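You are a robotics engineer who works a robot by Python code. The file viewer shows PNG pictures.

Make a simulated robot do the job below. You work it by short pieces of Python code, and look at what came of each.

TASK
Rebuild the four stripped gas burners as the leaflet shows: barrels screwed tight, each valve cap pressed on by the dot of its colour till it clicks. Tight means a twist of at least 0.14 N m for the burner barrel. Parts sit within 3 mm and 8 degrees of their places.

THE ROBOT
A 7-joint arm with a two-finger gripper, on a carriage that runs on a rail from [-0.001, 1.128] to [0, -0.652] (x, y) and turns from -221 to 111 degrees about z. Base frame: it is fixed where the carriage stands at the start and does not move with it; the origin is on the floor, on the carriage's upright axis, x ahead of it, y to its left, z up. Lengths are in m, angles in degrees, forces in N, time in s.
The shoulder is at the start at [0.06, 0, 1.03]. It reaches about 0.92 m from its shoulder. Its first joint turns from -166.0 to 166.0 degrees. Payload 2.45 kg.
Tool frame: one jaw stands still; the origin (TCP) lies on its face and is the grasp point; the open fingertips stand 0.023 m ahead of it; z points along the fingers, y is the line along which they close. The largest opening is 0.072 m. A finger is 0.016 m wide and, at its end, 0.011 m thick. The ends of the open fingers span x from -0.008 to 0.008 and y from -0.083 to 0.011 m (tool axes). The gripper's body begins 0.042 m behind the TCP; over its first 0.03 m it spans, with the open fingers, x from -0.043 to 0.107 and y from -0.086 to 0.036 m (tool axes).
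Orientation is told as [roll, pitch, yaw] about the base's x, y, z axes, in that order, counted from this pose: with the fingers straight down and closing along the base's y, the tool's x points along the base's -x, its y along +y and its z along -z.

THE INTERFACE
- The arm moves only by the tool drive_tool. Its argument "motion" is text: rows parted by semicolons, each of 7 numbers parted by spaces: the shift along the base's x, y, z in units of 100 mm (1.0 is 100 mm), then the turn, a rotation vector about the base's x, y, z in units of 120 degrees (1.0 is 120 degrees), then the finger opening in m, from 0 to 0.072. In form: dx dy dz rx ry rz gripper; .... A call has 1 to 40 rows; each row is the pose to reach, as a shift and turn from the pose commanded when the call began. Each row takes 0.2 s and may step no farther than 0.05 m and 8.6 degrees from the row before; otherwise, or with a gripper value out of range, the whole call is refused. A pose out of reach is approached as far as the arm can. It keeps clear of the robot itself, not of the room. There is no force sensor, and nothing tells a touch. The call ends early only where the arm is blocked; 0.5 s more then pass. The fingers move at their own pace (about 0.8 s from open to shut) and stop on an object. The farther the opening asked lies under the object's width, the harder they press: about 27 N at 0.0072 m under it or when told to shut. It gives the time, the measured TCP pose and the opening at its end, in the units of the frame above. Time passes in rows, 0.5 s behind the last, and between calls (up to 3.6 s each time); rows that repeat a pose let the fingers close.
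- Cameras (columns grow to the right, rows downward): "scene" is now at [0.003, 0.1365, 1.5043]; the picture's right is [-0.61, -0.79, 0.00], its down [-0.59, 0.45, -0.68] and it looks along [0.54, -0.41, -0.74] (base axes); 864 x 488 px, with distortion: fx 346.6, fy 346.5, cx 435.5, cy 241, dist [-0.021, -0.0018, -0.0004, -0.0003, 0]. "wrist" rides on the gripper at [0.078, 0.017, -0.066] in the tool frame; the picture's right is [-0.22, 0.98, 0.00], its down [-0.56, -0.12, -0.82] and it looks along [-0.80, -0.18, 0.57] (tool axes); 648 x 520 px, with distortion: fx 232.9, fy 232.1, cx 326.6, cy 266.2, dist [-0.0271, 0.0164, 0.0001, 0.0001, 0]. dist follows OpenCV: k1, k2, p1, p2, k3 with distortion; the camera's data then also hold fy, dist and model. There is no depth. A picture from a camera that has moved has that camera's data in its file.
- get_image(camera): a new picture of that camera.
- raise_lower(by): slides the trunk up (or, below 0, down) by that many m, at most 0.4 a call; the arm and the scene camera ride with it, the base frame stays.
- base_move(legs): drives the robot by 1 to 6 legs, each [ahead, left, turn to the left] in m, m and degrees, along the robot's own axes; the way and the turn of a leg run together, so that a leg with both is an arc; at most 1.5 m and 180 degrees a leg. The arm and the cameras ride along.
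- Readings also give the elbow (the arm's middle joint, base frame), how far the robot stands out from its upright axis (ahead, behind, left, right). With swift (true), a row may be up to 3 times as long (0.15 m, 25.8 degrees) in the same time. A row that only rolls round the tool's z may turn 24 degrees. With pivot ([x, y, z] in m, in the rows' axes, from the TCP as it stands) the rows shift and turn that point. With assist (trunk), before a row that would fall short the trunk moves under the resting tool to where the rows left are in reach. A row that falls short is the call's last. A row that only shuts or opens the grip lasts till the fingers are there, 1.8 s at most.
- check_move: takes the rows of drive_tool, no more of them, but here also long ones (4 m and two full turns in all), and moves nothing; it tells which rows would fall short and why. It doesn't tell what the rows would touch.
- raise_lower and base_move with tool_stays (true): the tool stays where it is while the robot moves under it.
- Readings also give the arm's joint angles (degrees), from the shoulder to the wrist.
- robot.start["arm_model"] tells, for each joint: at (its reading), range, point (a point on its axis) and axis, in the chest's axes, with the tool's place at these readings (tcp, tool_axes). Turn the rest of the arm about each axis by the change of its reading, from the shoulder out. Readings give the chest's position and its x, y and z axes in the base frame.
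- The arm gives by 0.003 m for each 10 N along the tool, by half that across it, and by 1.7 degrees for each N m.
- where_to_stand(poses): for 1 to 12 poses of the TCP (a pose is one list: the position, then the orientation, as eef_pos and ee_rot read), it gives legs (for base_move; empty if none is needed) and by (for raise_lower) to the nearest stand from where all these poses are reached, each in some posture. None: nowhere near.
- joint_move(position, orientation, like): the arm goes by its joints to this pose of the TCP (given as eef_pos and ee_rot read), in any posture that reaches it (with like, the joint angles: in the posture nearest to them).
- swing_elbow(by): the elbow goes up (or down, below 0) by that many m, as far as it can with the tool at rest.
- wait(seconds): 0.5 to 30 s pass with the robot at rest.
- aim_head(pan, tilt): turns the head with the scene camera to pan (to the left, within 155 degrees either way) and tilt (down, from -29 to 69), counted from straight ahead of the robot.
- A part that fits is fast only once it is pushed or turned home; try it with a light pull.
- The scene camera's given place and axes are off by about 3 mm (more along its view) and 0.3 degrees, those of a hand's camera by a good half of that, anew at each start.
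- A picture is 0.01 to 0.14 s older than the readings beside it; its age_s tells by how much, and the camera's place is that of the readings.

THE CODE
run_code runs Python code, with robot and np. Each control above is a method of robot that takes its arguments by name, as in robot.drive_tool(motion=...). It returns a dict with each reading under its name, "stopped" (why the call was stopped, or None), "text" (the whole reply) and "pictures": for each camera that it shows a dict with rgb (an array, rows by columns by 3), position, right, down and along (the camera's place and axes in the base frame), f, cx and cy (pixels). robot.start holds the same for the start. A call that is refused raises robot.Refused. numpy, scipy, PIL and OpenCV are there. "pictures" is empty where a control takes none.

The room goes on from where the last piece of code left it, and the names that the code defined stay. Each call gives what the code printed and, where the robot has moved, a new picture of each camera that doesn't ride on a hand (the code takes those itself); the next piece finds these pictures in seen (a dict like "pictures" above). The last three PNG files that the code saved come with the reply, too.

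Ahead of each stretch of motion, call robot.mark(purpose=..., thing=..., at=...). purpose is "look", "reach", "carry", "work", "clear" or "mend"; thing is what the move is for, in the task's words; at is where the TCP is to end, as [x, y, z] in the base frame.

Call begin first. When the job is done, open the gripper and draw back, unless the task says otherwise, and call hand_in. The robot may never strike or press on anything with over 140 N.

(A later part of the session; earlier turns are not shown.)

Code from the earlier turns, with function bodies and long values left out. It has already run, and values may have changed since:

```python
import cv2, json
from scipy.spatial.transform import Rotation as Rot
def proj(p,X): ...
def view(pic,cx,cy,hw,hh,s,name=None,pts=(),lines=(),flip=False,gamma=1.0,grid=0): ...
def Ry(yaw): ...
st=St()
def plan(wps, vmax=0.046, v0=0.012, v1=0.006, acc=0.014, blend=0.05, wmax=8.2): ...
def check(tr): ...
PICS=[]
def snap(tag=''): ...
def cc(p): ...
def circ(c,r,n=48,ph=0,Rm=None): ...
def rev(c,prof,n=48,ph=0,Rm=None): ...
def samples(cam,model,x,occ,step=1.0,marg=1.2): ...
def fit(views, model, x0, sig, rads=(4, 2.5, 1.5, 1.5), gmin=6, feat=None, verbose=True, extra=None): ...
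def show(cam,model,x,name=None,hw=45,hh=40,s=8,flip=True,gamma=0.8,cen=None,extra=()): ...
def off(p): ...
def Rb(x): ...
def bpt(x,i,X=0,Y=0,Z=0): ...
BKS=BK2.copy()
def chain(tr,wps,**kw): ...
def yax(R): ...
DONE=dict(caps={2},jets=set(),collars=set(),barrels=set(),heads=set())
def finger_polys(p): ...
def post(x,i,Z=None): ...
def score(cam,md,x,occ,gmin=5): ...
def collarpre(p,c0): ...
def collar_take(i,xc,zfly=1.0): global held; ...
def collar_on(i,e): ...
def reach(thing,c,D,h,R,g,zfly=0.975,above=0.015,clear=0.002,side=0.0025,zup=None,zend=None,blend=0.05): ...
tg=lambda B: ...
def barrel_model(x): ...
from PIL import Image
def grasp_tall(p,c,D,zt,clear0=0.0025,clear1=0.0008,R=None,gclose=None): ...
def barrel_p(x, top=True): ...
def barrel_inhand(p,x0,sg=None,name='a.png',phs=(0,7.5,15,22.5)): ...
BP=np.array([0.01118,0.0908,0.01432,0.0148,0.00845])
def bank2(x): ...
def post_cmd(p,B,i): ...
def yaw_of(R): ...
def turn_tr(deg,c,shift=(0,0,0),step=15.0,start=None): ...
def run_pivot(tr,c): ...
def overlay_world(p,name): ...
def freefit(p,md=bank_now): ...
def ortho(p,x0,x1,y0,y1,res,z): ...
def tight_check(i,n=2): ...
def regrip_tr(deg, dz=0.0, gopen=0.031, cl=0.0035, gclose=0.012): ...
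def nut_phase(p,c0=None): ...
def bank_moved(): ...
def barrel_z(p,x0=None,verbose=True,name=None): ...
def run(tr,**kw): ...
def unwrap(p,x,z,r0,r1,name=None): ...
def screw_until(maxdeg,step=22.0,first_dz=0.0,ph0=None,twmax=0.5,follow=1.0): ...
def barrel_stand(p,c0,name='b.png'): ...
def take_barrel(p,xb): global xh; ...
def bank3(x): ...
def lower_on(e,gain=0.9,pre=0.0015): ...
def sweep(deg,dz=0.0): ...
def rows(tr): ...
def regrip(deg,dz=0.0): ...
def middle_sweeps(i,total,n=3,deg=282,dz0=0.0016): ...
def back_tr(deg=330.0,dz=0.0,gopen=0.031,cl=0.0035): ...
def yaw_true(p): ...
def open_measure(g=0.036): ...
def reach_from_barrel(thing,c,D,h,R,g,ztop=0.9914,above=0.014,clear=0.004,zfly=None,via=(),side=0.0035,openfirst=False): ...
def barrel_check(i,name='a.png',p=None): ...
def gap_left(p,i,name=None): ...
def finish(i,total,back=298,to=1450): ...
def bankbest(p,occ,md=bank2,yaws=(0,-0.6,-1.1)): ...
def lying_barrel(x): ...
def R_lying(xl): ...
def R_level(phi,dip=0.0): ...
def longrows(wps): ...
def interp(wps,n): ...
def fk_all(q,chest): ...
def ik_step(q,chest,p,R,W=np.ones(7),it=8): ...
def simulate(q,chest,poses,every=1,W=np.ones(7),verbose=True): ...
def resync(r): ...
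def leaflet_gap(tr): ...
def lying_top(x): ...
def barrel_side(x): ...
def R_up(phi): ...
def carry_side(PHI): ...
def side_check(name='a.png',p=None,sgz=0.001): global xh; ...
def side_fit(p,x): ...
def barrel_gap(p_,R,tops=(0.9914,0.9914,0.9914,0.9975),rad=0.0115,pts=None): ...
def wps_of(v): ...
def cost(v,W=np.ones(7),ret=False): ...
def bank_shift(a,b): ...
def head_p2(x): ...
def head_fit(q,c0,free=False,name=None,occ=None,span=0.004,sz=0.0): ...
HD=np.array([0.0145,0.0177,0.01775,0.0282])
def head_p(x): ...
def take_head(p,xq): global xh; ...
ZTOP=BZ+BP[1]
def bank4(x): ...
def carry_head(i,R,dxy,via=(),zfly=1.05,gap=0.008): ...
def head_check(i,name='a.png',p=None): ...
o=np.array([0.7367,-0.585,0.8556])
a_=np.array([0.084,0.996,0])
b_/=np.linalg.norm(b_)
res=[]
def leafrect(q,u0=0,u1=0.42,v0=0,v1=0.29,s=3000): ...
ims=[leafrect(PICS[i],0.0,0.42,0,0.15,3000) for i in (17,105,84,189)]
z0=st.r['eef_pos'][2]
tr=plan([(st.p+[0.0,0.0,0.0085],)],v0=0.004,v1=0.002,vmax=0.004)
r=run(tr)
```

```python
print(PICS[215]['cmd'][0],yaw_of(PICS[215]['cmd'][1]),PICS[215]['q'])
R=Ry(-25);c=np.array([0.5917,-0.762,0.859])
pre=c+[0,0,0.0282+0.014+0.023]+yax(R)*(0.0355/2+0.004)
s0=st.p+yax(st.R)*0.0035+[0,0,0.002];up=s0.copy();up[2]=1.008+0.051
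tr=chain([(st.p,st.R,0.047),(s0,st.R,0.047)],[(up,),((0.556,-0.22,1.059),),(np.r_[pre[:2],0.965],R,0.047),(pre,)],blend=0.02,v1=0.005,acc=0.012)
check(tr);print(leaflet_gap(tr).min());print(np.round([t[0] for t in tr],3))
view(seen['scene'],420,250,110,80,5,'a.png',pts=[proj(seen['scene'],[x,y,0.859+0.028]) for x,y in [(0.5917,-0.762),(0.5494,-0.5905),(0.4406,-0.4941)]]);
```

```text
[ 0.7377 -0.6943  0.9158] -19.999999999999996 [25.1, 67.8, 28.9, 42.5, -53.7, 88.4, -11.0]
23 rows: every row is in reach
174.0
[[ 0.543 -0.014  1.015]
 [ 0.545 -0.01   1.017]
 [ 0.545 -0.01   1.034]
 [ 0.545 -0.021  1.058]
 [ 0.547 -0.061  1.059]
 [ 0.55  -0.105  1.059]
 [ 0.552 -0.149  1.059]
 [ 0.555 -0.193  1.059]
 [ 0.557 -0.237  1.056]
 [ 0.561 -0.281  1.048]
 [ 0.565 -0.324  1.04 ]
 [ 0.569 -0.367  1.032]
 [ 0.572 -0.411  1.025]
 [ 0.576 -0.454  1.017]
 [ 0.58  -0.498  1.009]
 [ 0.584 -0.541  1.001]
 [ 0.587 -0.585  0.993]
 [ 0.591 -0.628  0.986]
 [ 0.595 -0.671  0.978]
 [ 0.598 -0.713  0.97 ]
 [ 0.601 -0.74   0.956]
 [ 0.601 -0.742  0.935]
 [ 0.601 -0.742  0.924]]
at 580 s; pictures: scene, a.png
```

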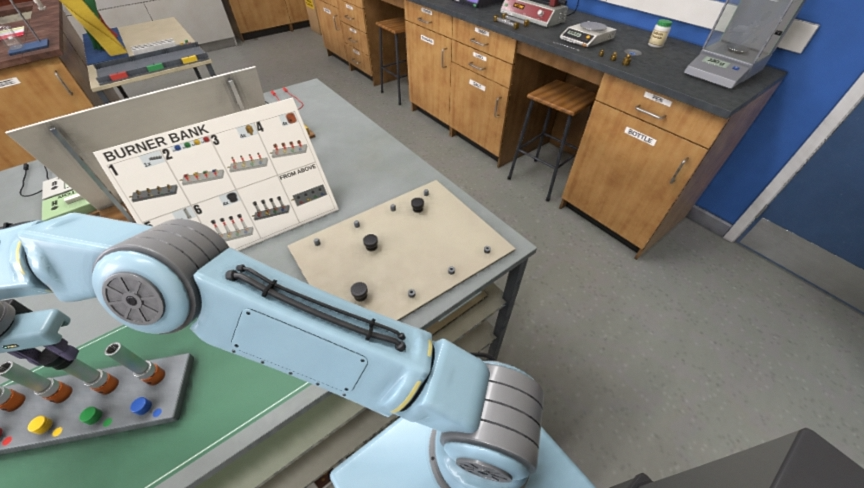

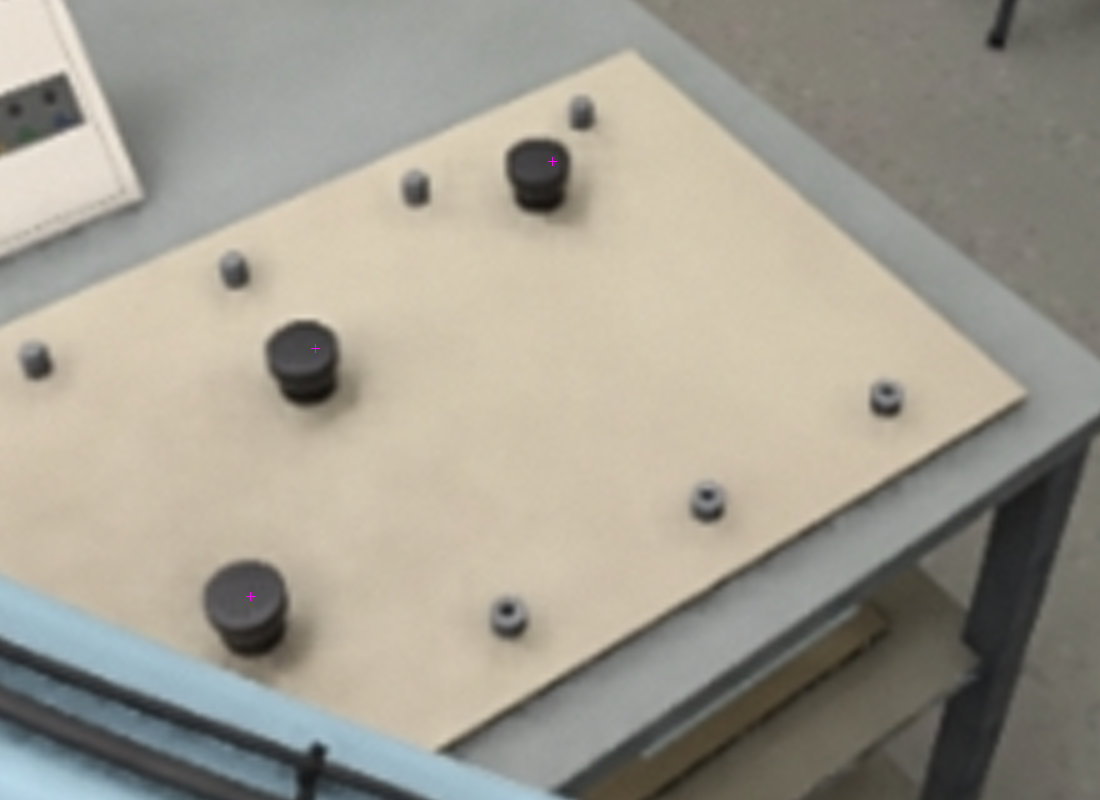

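```python
robot.mark(purpose='clear',thing='burner head',at=up.round(3).tolist())
DONE['heads'].add(2)
robot.mark(purpose='reach',thing='burner head',at=(pre-[0,0,0.031]).round(3).tolist())
r=run(tr);p=snap('h3_pre')
xq=head_fit(p,c+off(p),name='a.png',span=0.004,sz=0.0007)
view(p,324,190,324,190,2,'b.png',flip=True,gamma=0.8);
s=robot.get_image(camera='scene')['pictures']['scene'];view(s,100,385,100,70,6,'c.png');
```

```text
t 585.5 stop None cmd [ 0.6009 -0.7423  0.9242] err mm [ 1.6 -3.  -0.5] deg [-0.09  0.04 -0.2 ] gap 0.0472 q [42.2, 50.1, 31.2, 83.2, -46.6, 64.2, 4.5] chest [0.0002, -0.5016, 1.0287]
[ 593.33 -760.32  859.46   14.5    17.7    17.75   28.2 ] score 0.24 cmd frame [ 592.1 -757.4  859.7]
at 585 s; pictures: scene, a.png, b.png, c.png
```

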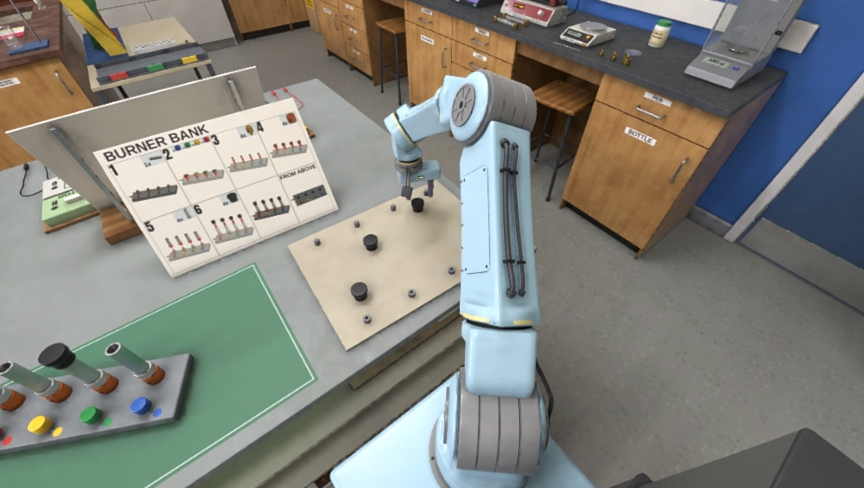

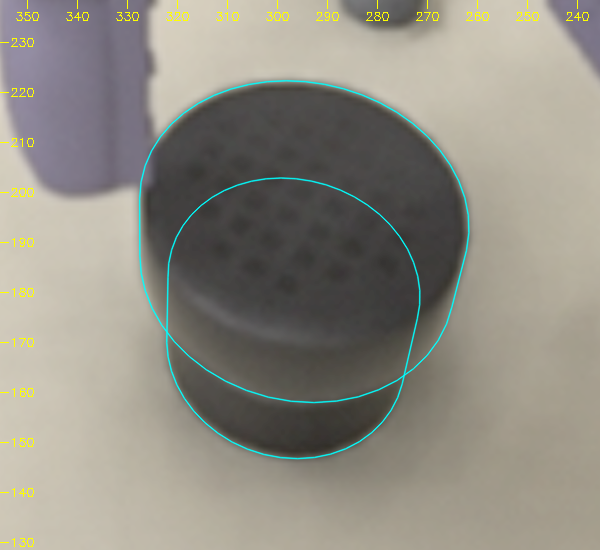

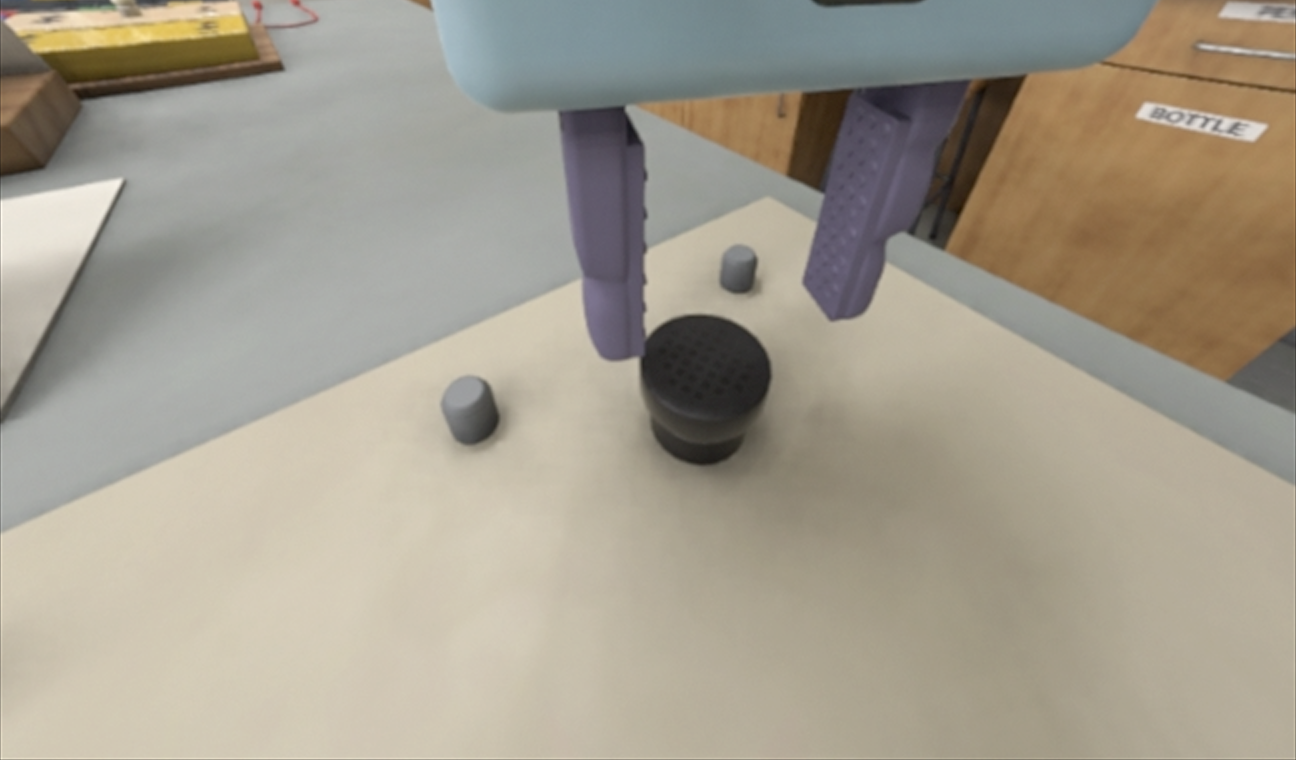

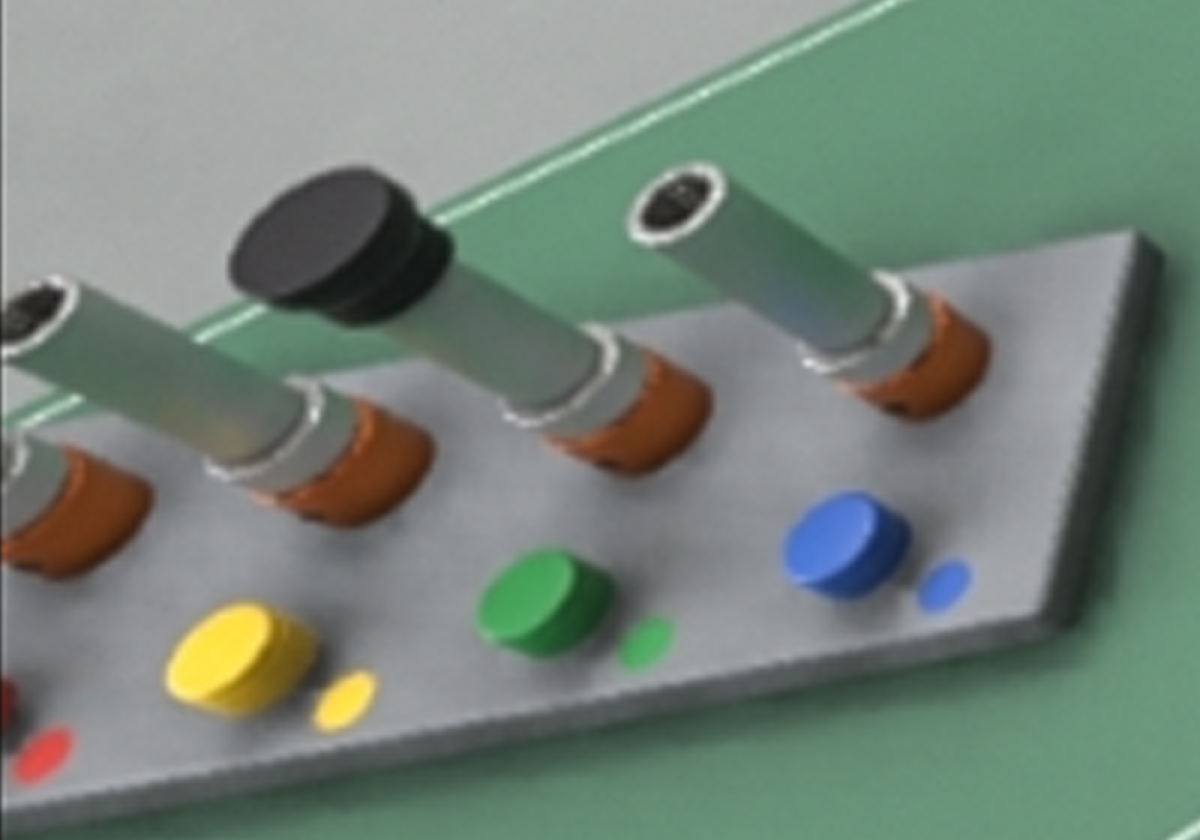

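```python
p=take_head(p,xq)
```

```text
t 587.3 stop None cmd [ 0.6005 -0.7393  0.8937] err mm [ 1.1 -3.1 -1. ] deg [-0.09  0.04 -0.2 ] gap 0.034 q [41.4, 52.3, 30.0, 84.4, -46.6, 60.2, 7.1] chest [0.0002, -0.5016, 1.0287]
expected [ -0.54 -20.31  33.24]
in hand [ -0.   -17.1   34.85] [-0.23 -0.3 ] sd [0.08 0.06 0.07] [0.29 0.25] score 0.31
at 587 s; pictures: scene, a.png
```

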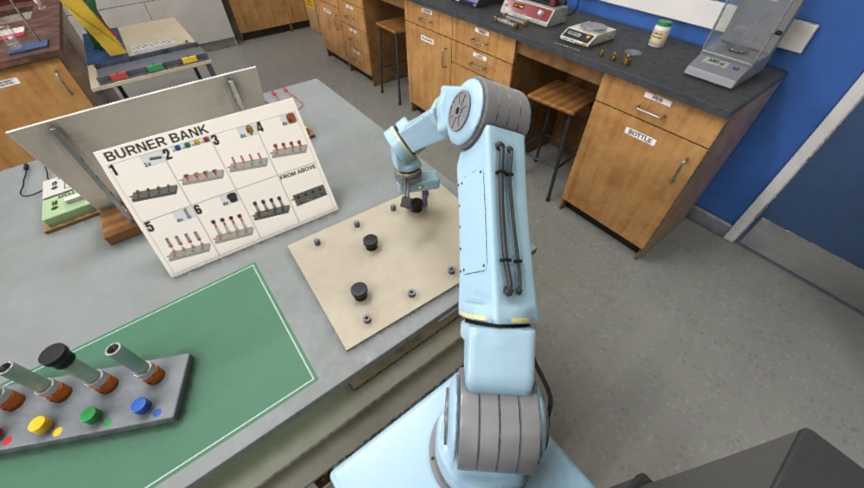

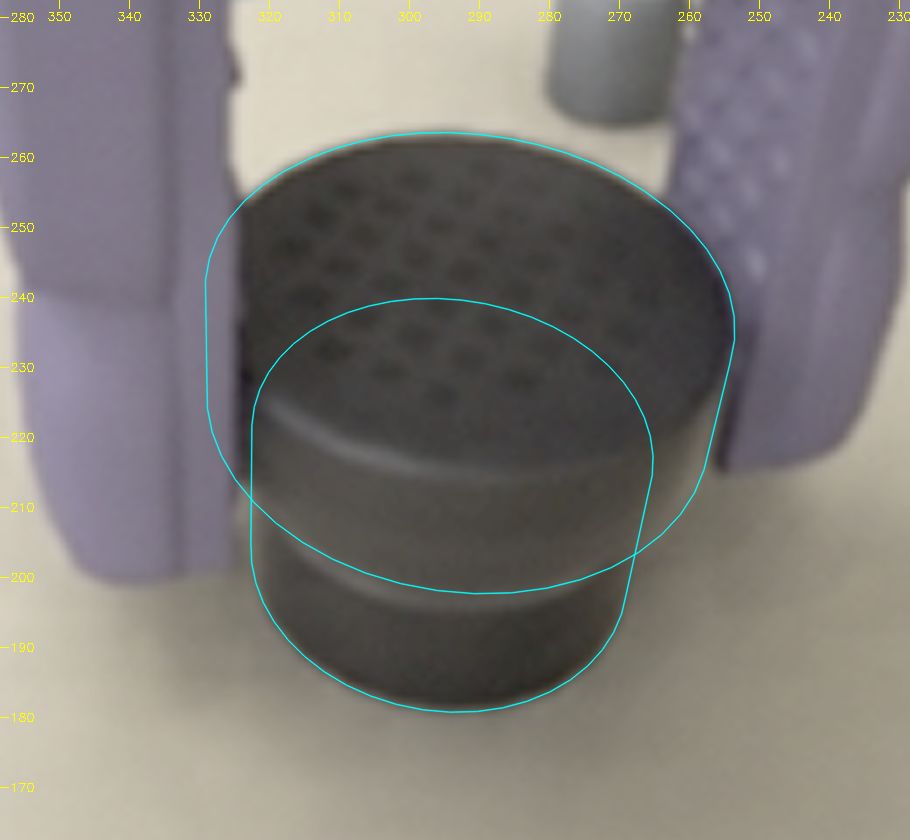

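```python
print((np.array([0.5435,-0.0136,0])+Ry(-25)@np.array([-0.1,-17.0,34.2])/1000-post(BKS,2,ZTOP))[:2])
r=carry_head(3,Ry(-25),[-0.0016,0.0024],via=[((0.53,-0.25,1.05),)],zfly=1.05,gap=0.0062)
p,B,e=head_check(3)
```

```text
[-0.0004  0.0026]
20 [540. 540. 532. 495. 452. 410. 368. 326. 286. 246. 209. 174. 145. 123.  87.  50.  26.  23.  15.   6.] 190.0
t 591.7 stop None cmd [ 0.5084 -0.0861  1.0325] err mm [ 1.1 -3.1 -1.9] deg [ 0.   0.  -0.2] gap 0.034 q [-24.1, 45.5, 35.3, 72.3, -49.9, 83.0, 61.2] chest [0.0003, -0.5015, 1.0288]
in hand [ -0.06 -17.1   34.75] [-0.5  -0.13]
bank [554.18   4.24 873.58] yaw -25.34 [-0.35  0.1 ] scores [0.436, 0.436, 0.437, 0.437, 0.438] med 0.25 n 766 
head bottom - barrel top [-1.68 -0.8   5.16]
at 592 s; pictures: scene, a.png, b.png
```

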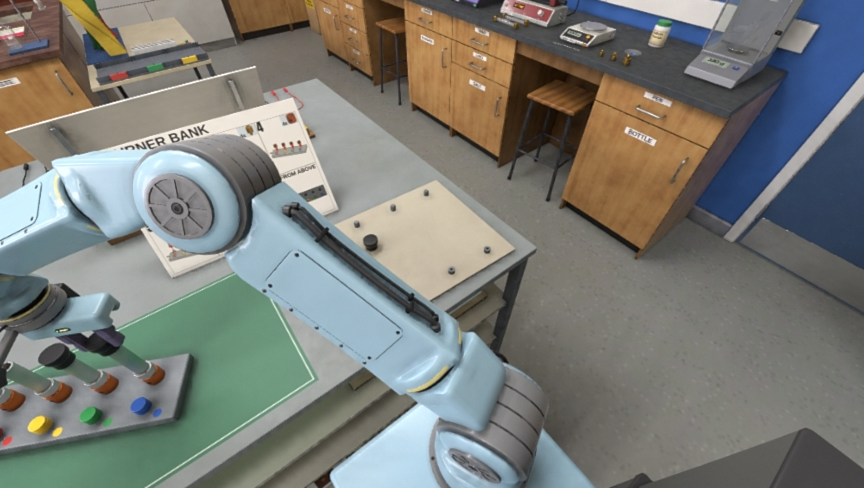

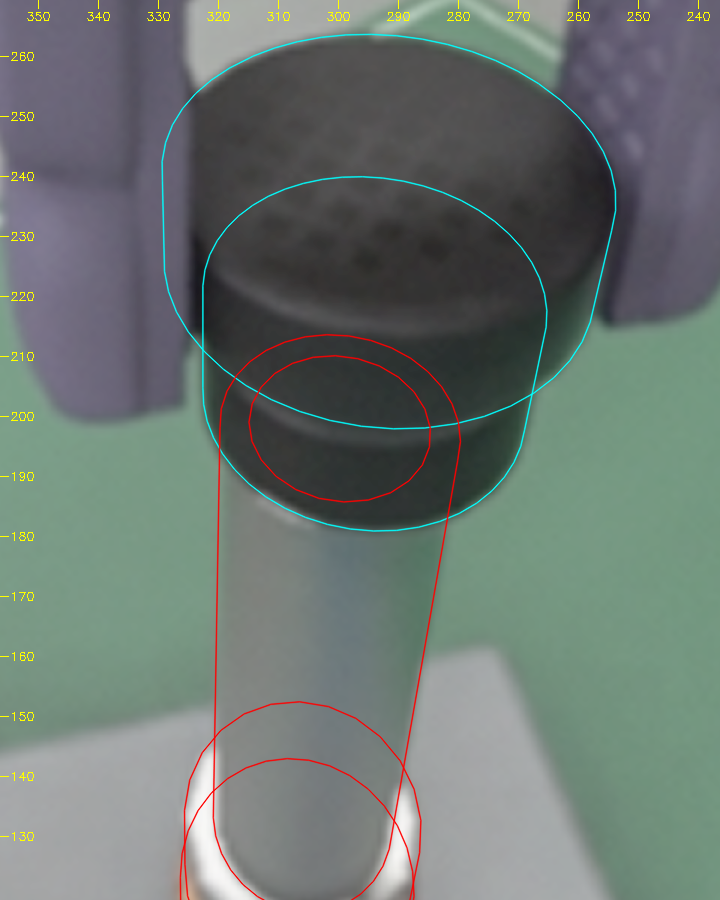

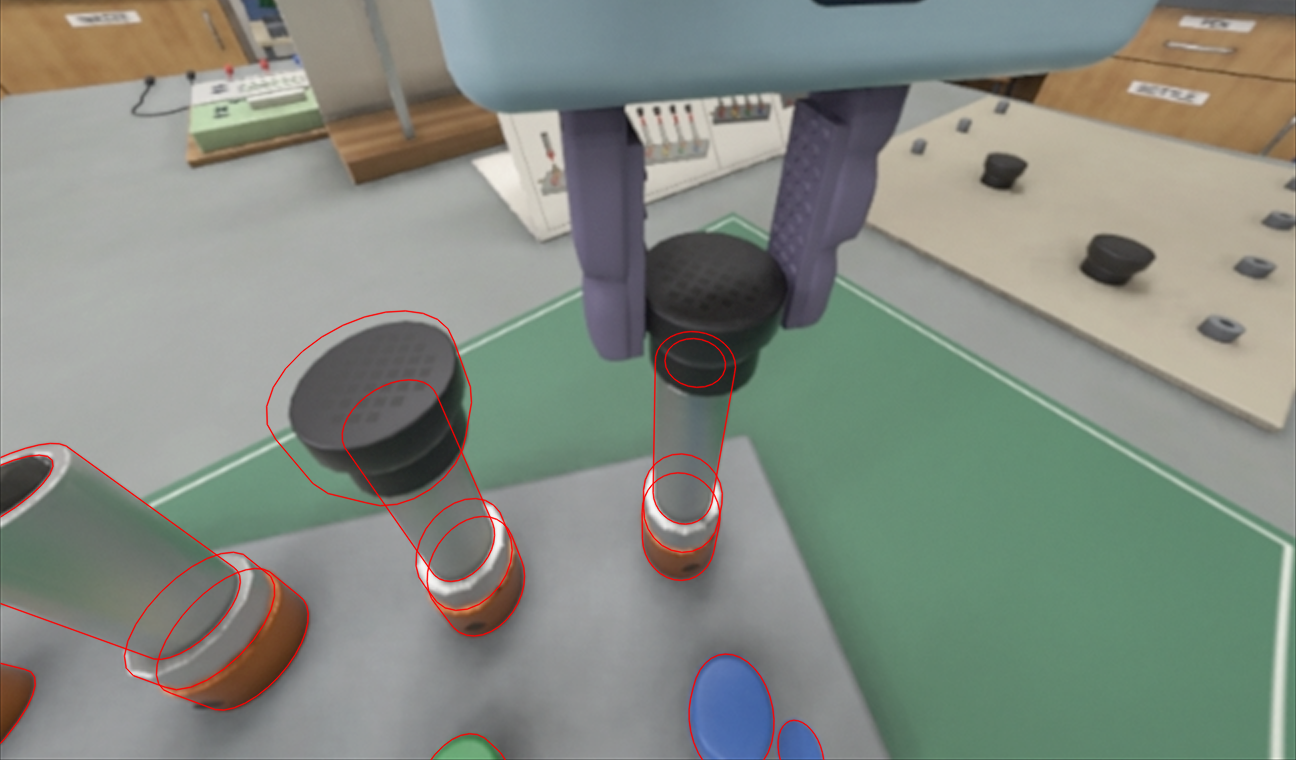

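```python
def bank4(x):
    out=bank2(x)
    for q in out:
        if q['k'][0]=='tube': q['skip']=False
        if q['k'][0]=='head': q['X']=rev(bpt(x,q['k'][1]),[(0.0158,ZTOP-0.013),(0.019,ZTOP+0.003),(0.019,ZTOP+0.0172)],24,Rm=Rb(x))
    for i in DONE['barrels']:
        if i not in DONE['heads']: out.append(dict(X=circ(bpt(x,i,Z=ZTOP),BP[4],24,Rm=Rb(x)),hid=[],k=('bore',i)))
    return out
def head_world(x):
    Rm=Rot.from_rotvec([x[3],x[4],0]).as_matrix();out=head_p(np.r_[0,0,0,HD])
    for q in out:q['X']=q['X']@Rm.T+x[:3]
    return out
def mounted(p,B,i,occ=None,name=None,s=5):
    c=cc(p);occ=finger_polys(p) if occ is None else occ;c0=post(B,i,ZTOP-0.012)
    x=fit([(c,occ)],head_world,np.r_[c0,0,0],[.0008,.0008,.002,.03,.03],rads=(4,3,2,1.5,1.2),gmin=5,verbose=False)
    print('head',i,'off mm',np.round((x[:3]-c0)*1000,2),'lean',np.round(np.degrees(x[3:5]),2),'sd',np.round(fit.sd[:3]*1000,2),'med %.2f n %d'%(fit.med,fit.n))
    return x
p,B,e=head_check(3,p=p)
x=mounted(p,B,2);show(cc(p),head_world,x,'c.png',hw=70,hh=70,s=5,gamma=0.7);
```

```text
in hand [ -0.06 -17.1   34.75] [-0.5  -0.13]
bank [554.2    4.22 873.47] yaw -25.31 [-0.33  0.04] scores [0.422, 0.423, 0.423, 0.423, 0.424] med 0.25 n 818 
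head bottom - barrel top [-1.62 -0.71  5.37]
head 2 off mm [-0.17 -1.15  0.06] lean [ 0.13 -2.01] sd [0.08 0.04 0.07] med 0.18 n 322
at 592 s; pictures: a.png, b.png, c.png
```

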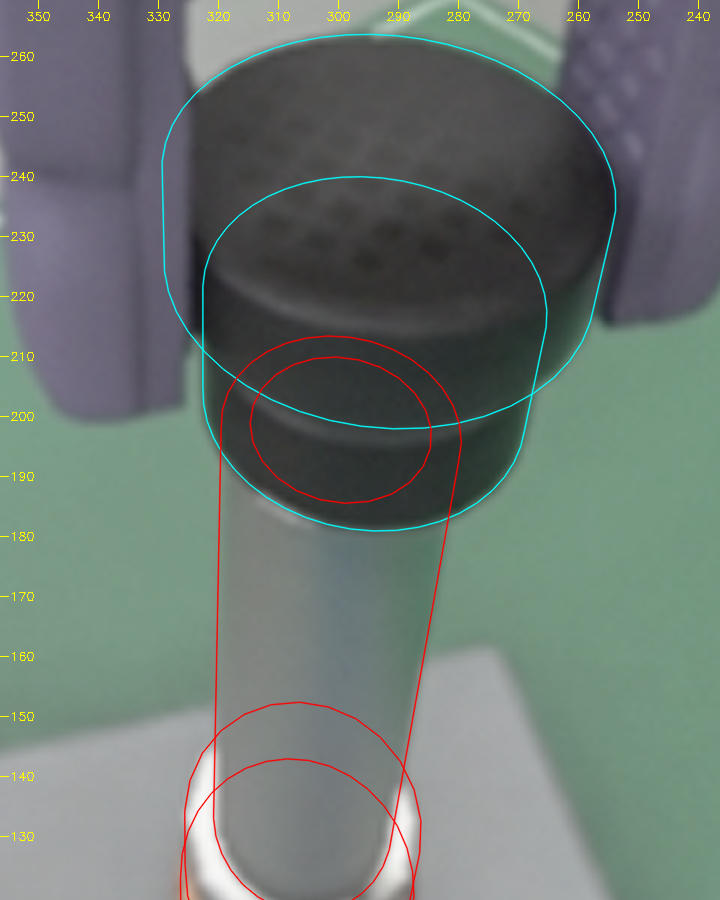

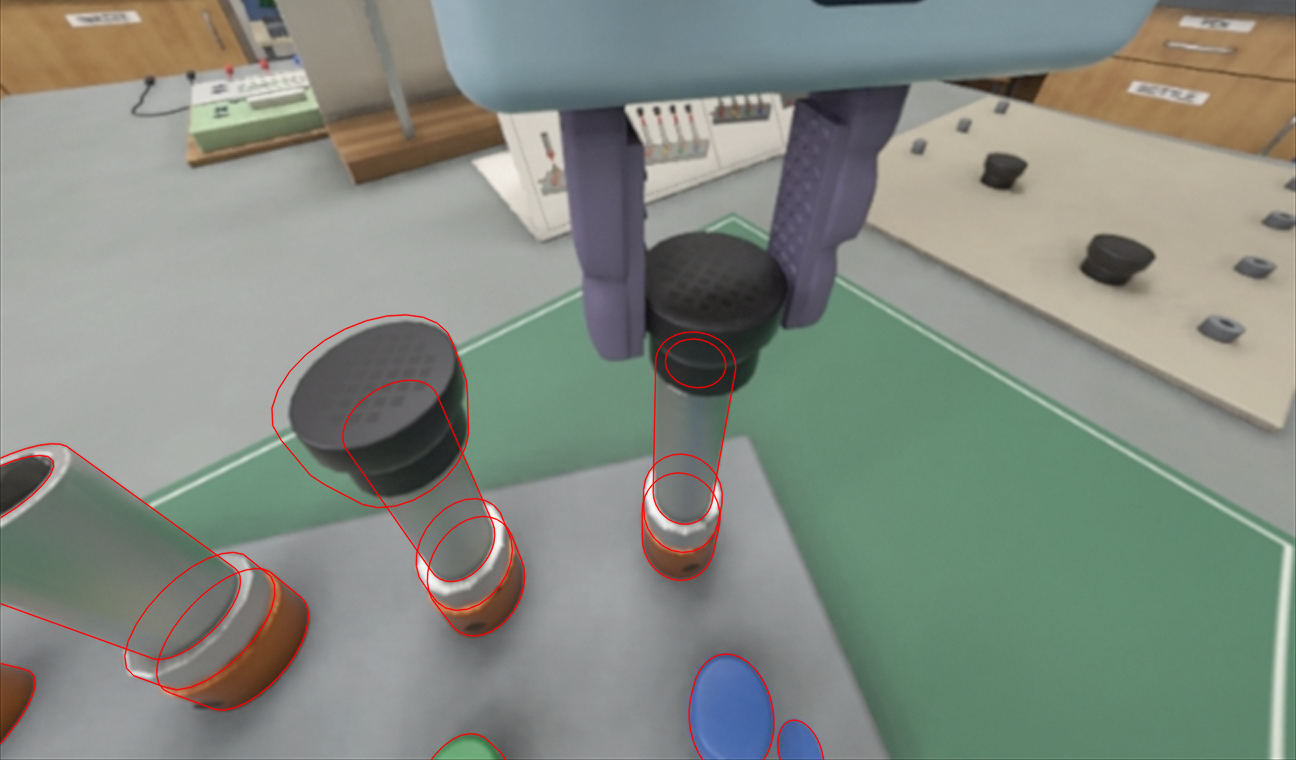

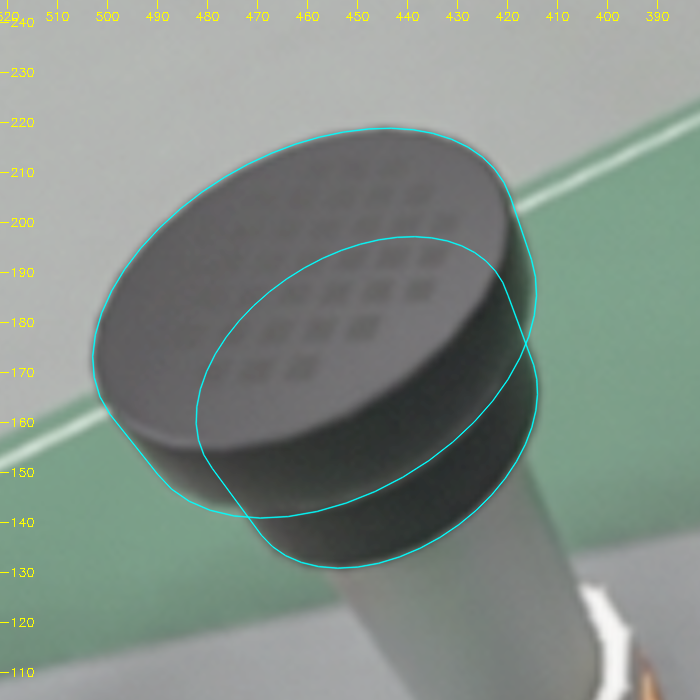

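```python
def head_start(i,e):
    robot.mark(purpose='carry',thing='burner head',at=(st.p-[e[0],e[1],e[2]+0.012]).round(3).tolist())
    d=-0.8*np.r_[e[:2],0]
    tr=[(st.p+d+[0,0,-(e[2]-0.003)*0.5],st.R,st.g),(st.p+d+[0,0,-(e[2]-0.0015)],st.R,st.g),(st.p+d+[0,0,-(e[2]+0.001)],st.R,st.g),(st.p+d+[0,0,-(e[2]+0.004)],st.R,st.g)]
    run(tr);return head_check(i)
p,B,e=head_start(3,e)
```

```text
t 592.9 stop None cmd [ 0.5097 -0.0856  1.0231] err mm [ 1.2 -4.6 -0.3] deg [-0.09  0.04 -0.2 ] gap 0.034 q [-24.1, 46.1, 35.1, 72.7, -49.8, 81.9, 61.7] chest [0.0002, -0.5016, 1.0288]
in hand [  0.   -17.04  34.67] [-0.6  -0.14]
bank [553.74   3.35 872.75] yaw -25.23 [-0.23 -0.01] scores [0.358, 0.359, 0.36, 0.361, 0.364] med 0.20 n 757 
head bottom - barrel top [ 0.19 -0.02 -2.56]
at 593 s; pictures: scene, a.png, b.png
```

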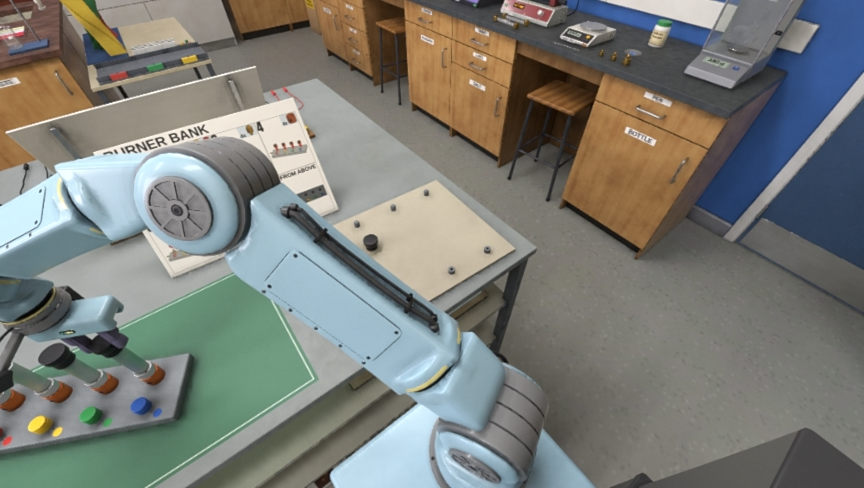

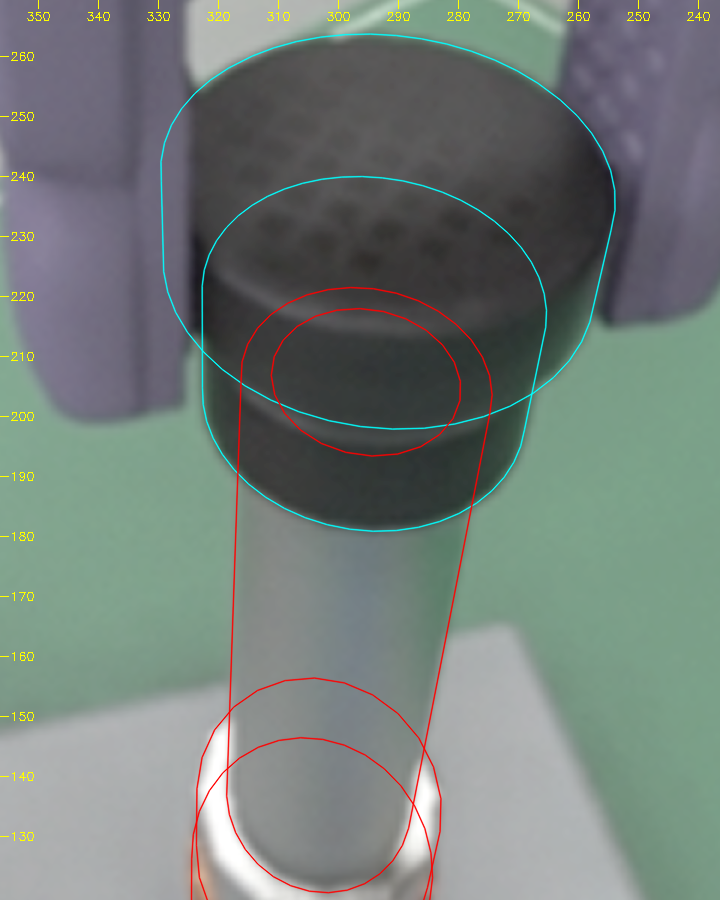

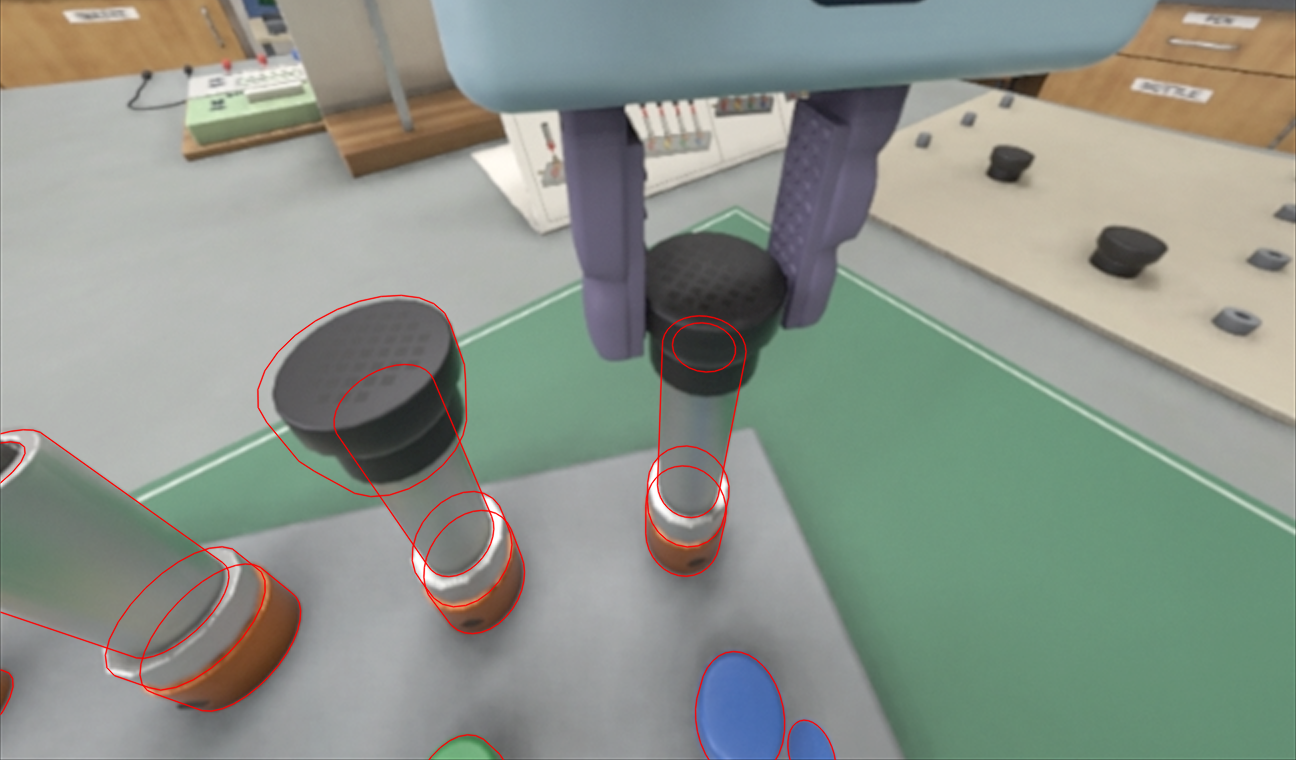

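```python
def head_home(i,e,over=0.005):
    robot.mark(purpose='work',thing='burner head',at=(st.p-[0,0,e[2]+0.012]).round(3).tolist())
    tr=plan([(st.p+np.r_[-0.5*e[:2],-(e[2]+0.012)-over],)],v0=0.004,v1=0.002,vmax=0.004)
    run(tr);return head_check(i)
p,B,e=head_home(3,e)
```

```text
t 594.0 stop None cmd [ 0.5096 -0.0856  1.0087] err mm [ 0.8 -3.4  6. ] deg [ 0.05 -0.13 -0.2 ] gap 0.034 q [-24.1, 46.6, 34.9, 73.4, -49.6, 80.3, 62.6] chest [-0.0003, -0.502, 1.0291]
in hand [ -0.02 -17.06  34.72] [-0.63 -0.1 ]
bank [553.98   4.38 873.42] yaw -25.23 [-0.35  0.05] scores [0.325, 0.326, 0.326, 0.326, 0.338] med 0.19 n 774 
head bottom - barrel top [ -0.16  -0.3  -11.68]
at 594 s; pictures: scene, a.png, b.png
```

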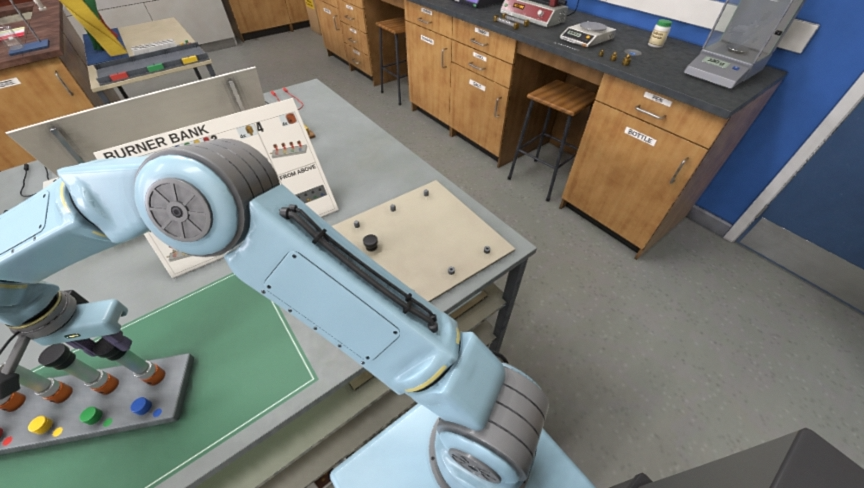

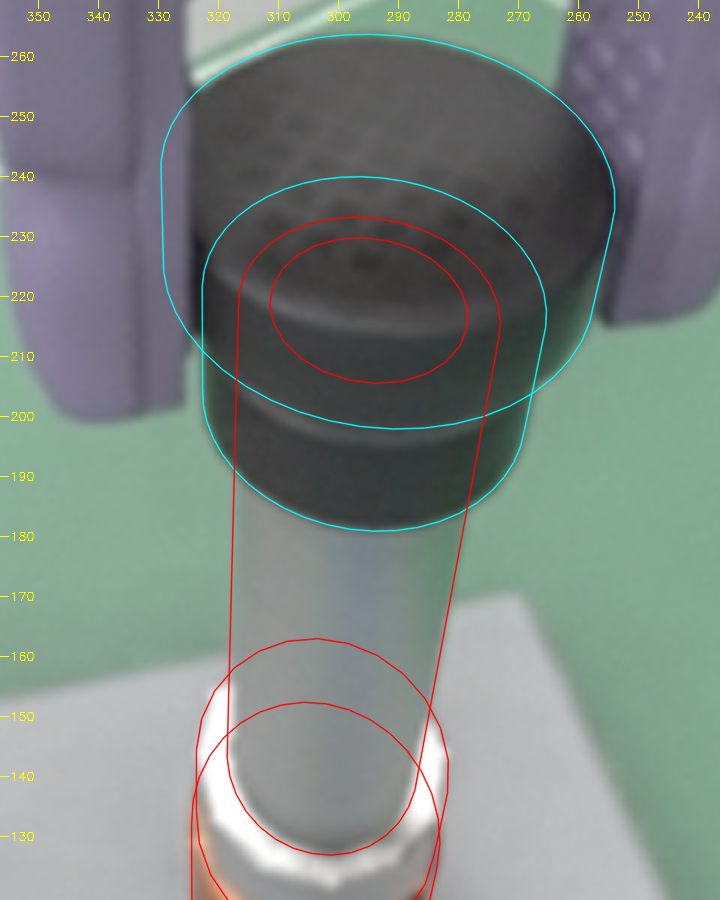

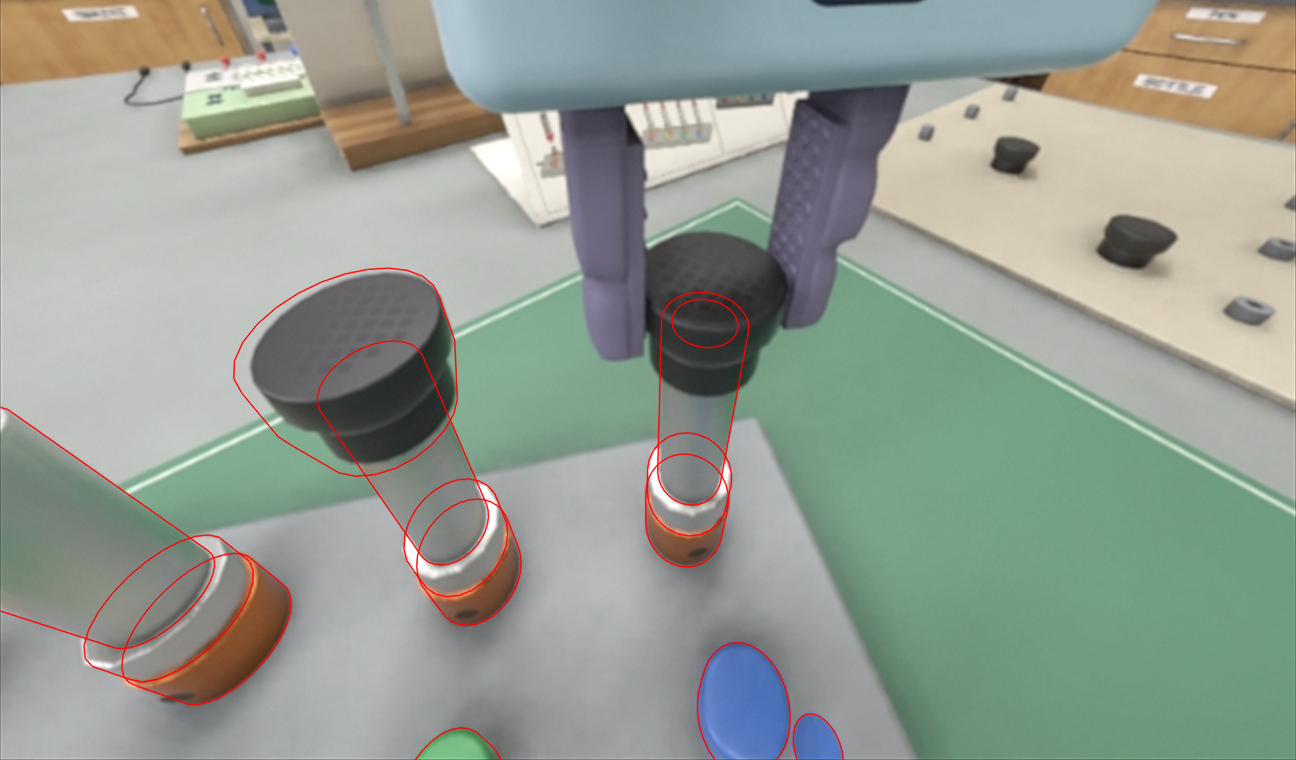

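```python
est={}
for nm,c0 in [('h3',(0.590,-0.755)),('h2',(0.545,-0.585)),('h1',(0.439,-0.493))]:
    best=[]
    for dx in (-0.004,0,0.004):
        for dy in (-0.004,0,0.004):
            try: x=fit([(s,[])],head_p,np.r_[c0[0]+dx,c0[1]+dy,0.859,HD],[.005,.005,0,0,0,0,0],rads=(3,2,1.5),gmin=8,verbose=False)
            except Exception as ex: continue
            best.append((score(s,head_p,x,[]),x))
    sc_,x=min(best,key=lambda t:t[0]);est[nm]=x[:3];print(nm,np.round(x[:3]*1000,1),round(sc_,2))
d=np.array([0.5921,-0.7574,0.859])-est['h3'];print(d)
for k in est: print(k,np.round((est[k]+d)*1000,1))
view(s,390,250,70,70,6,'a.png',lines=[np.vstack([q,q[:1]]) for k in est for q in samples(s,head_p,np.r_[est[k],HD],[])[1]]);
```

```text
h3 [ 597.7 -756.5  859. ] 0.33
h2 [ 554.8 -585.4  859. ] 0.28
h1 [ 443.7 -492.5  859. ] 0.24
[-0.0056 -0.0009  0.    ]
h3 [ 592.1 -757.4  859. ]
h2 [ 549.2 -586.2  859. ]
h1 [ 438.1 -493.3  859. ]
at 594 s; pictures: a.png
```

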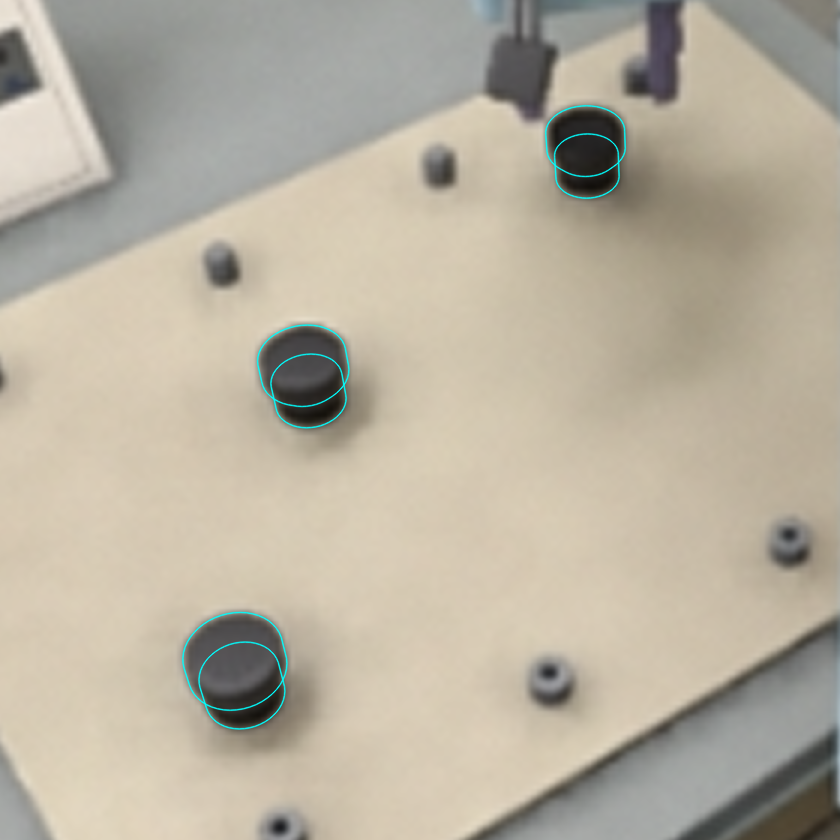

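```python
def leave_head_to(i,c,R,via,ease=0.0055,zfly=0.965):
    pre=np.array(c)+[0,0,0.0282+0.014+0.023]+yax(R)*(0.0355/2+0.003)
    e0=st.p+[0,0,ease];s0=e0+yax(st.R)*0.0035+[0,0,0.002];up=s0.copy();up[2]=1.059
    tr=chain([(e0,st.R,st.g),(e0,st.R,0.047),(s0,st.R,0.047)],[(up,)]+list(via)+[(np.r_[pre[:2],zfly],R,0.047),(pre,)],blend=0.02,v1=0.005,acc=0.012)
    ck=robot.check_move(motion=rows(tr))['text'];assert ck.startswith('every row'),ck
    print(len(tr),leaflet_gap(tr).min());print(np.round([t[0] for t in tr[:9]],3).tolist())
    DONE['heads'].add(i)
    robot.mark(purpose='reach',thing='burner head',at=(pre-[0,0,0.031]).round(3).tolist())
    run(tr);return snap('head_pre')
c=np.array([0.5494,-0.5862,0.859])
p=leave_head_to(3,c,Ry(-25),[((0.522,-0.2,1.059),)])
xq=head_fit(p,c+off(p),name='a.png',span=0.003,sz=0.0007)
s2_=robot.get_image(camera='scene')['pictures']['scene'];view(s2_,100,385,100,70,6,'c.png');
```

```text
18 174.0
[[0.51, -0.086, 1.014], [0.51, -0.086, 1.014], [0.511, -0.082, 1.016], [0.511, -0.082, 1.034], [0.512, -0.095, 1.058], [0.516, -0.136, 1.059], [0.52, -0.182, 1.059], [0.525, -0.227, 1.052], [0.529, -0.271, 1.041]]
t 598.3 stop None cmd [ 0.5582 -0.5674  0.9242] err mm [ 1.4 -3.9  1.8] deg [-0.04 -0.09 -0.2 ] gap 0.0472 q [31.3, 40.5, 33.4, 104.9, -44.6, 51.2, 30.4] chest [0.0002, -0.5015, 1.0291]
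[ 550.98 -588.95  859.18   14.5    17.7    17.75   28.2 ] score 0.23 cmd frame [ 549.9 -583.9  857. ]
at 598 s; pictures: scene, a.png, c.png
```

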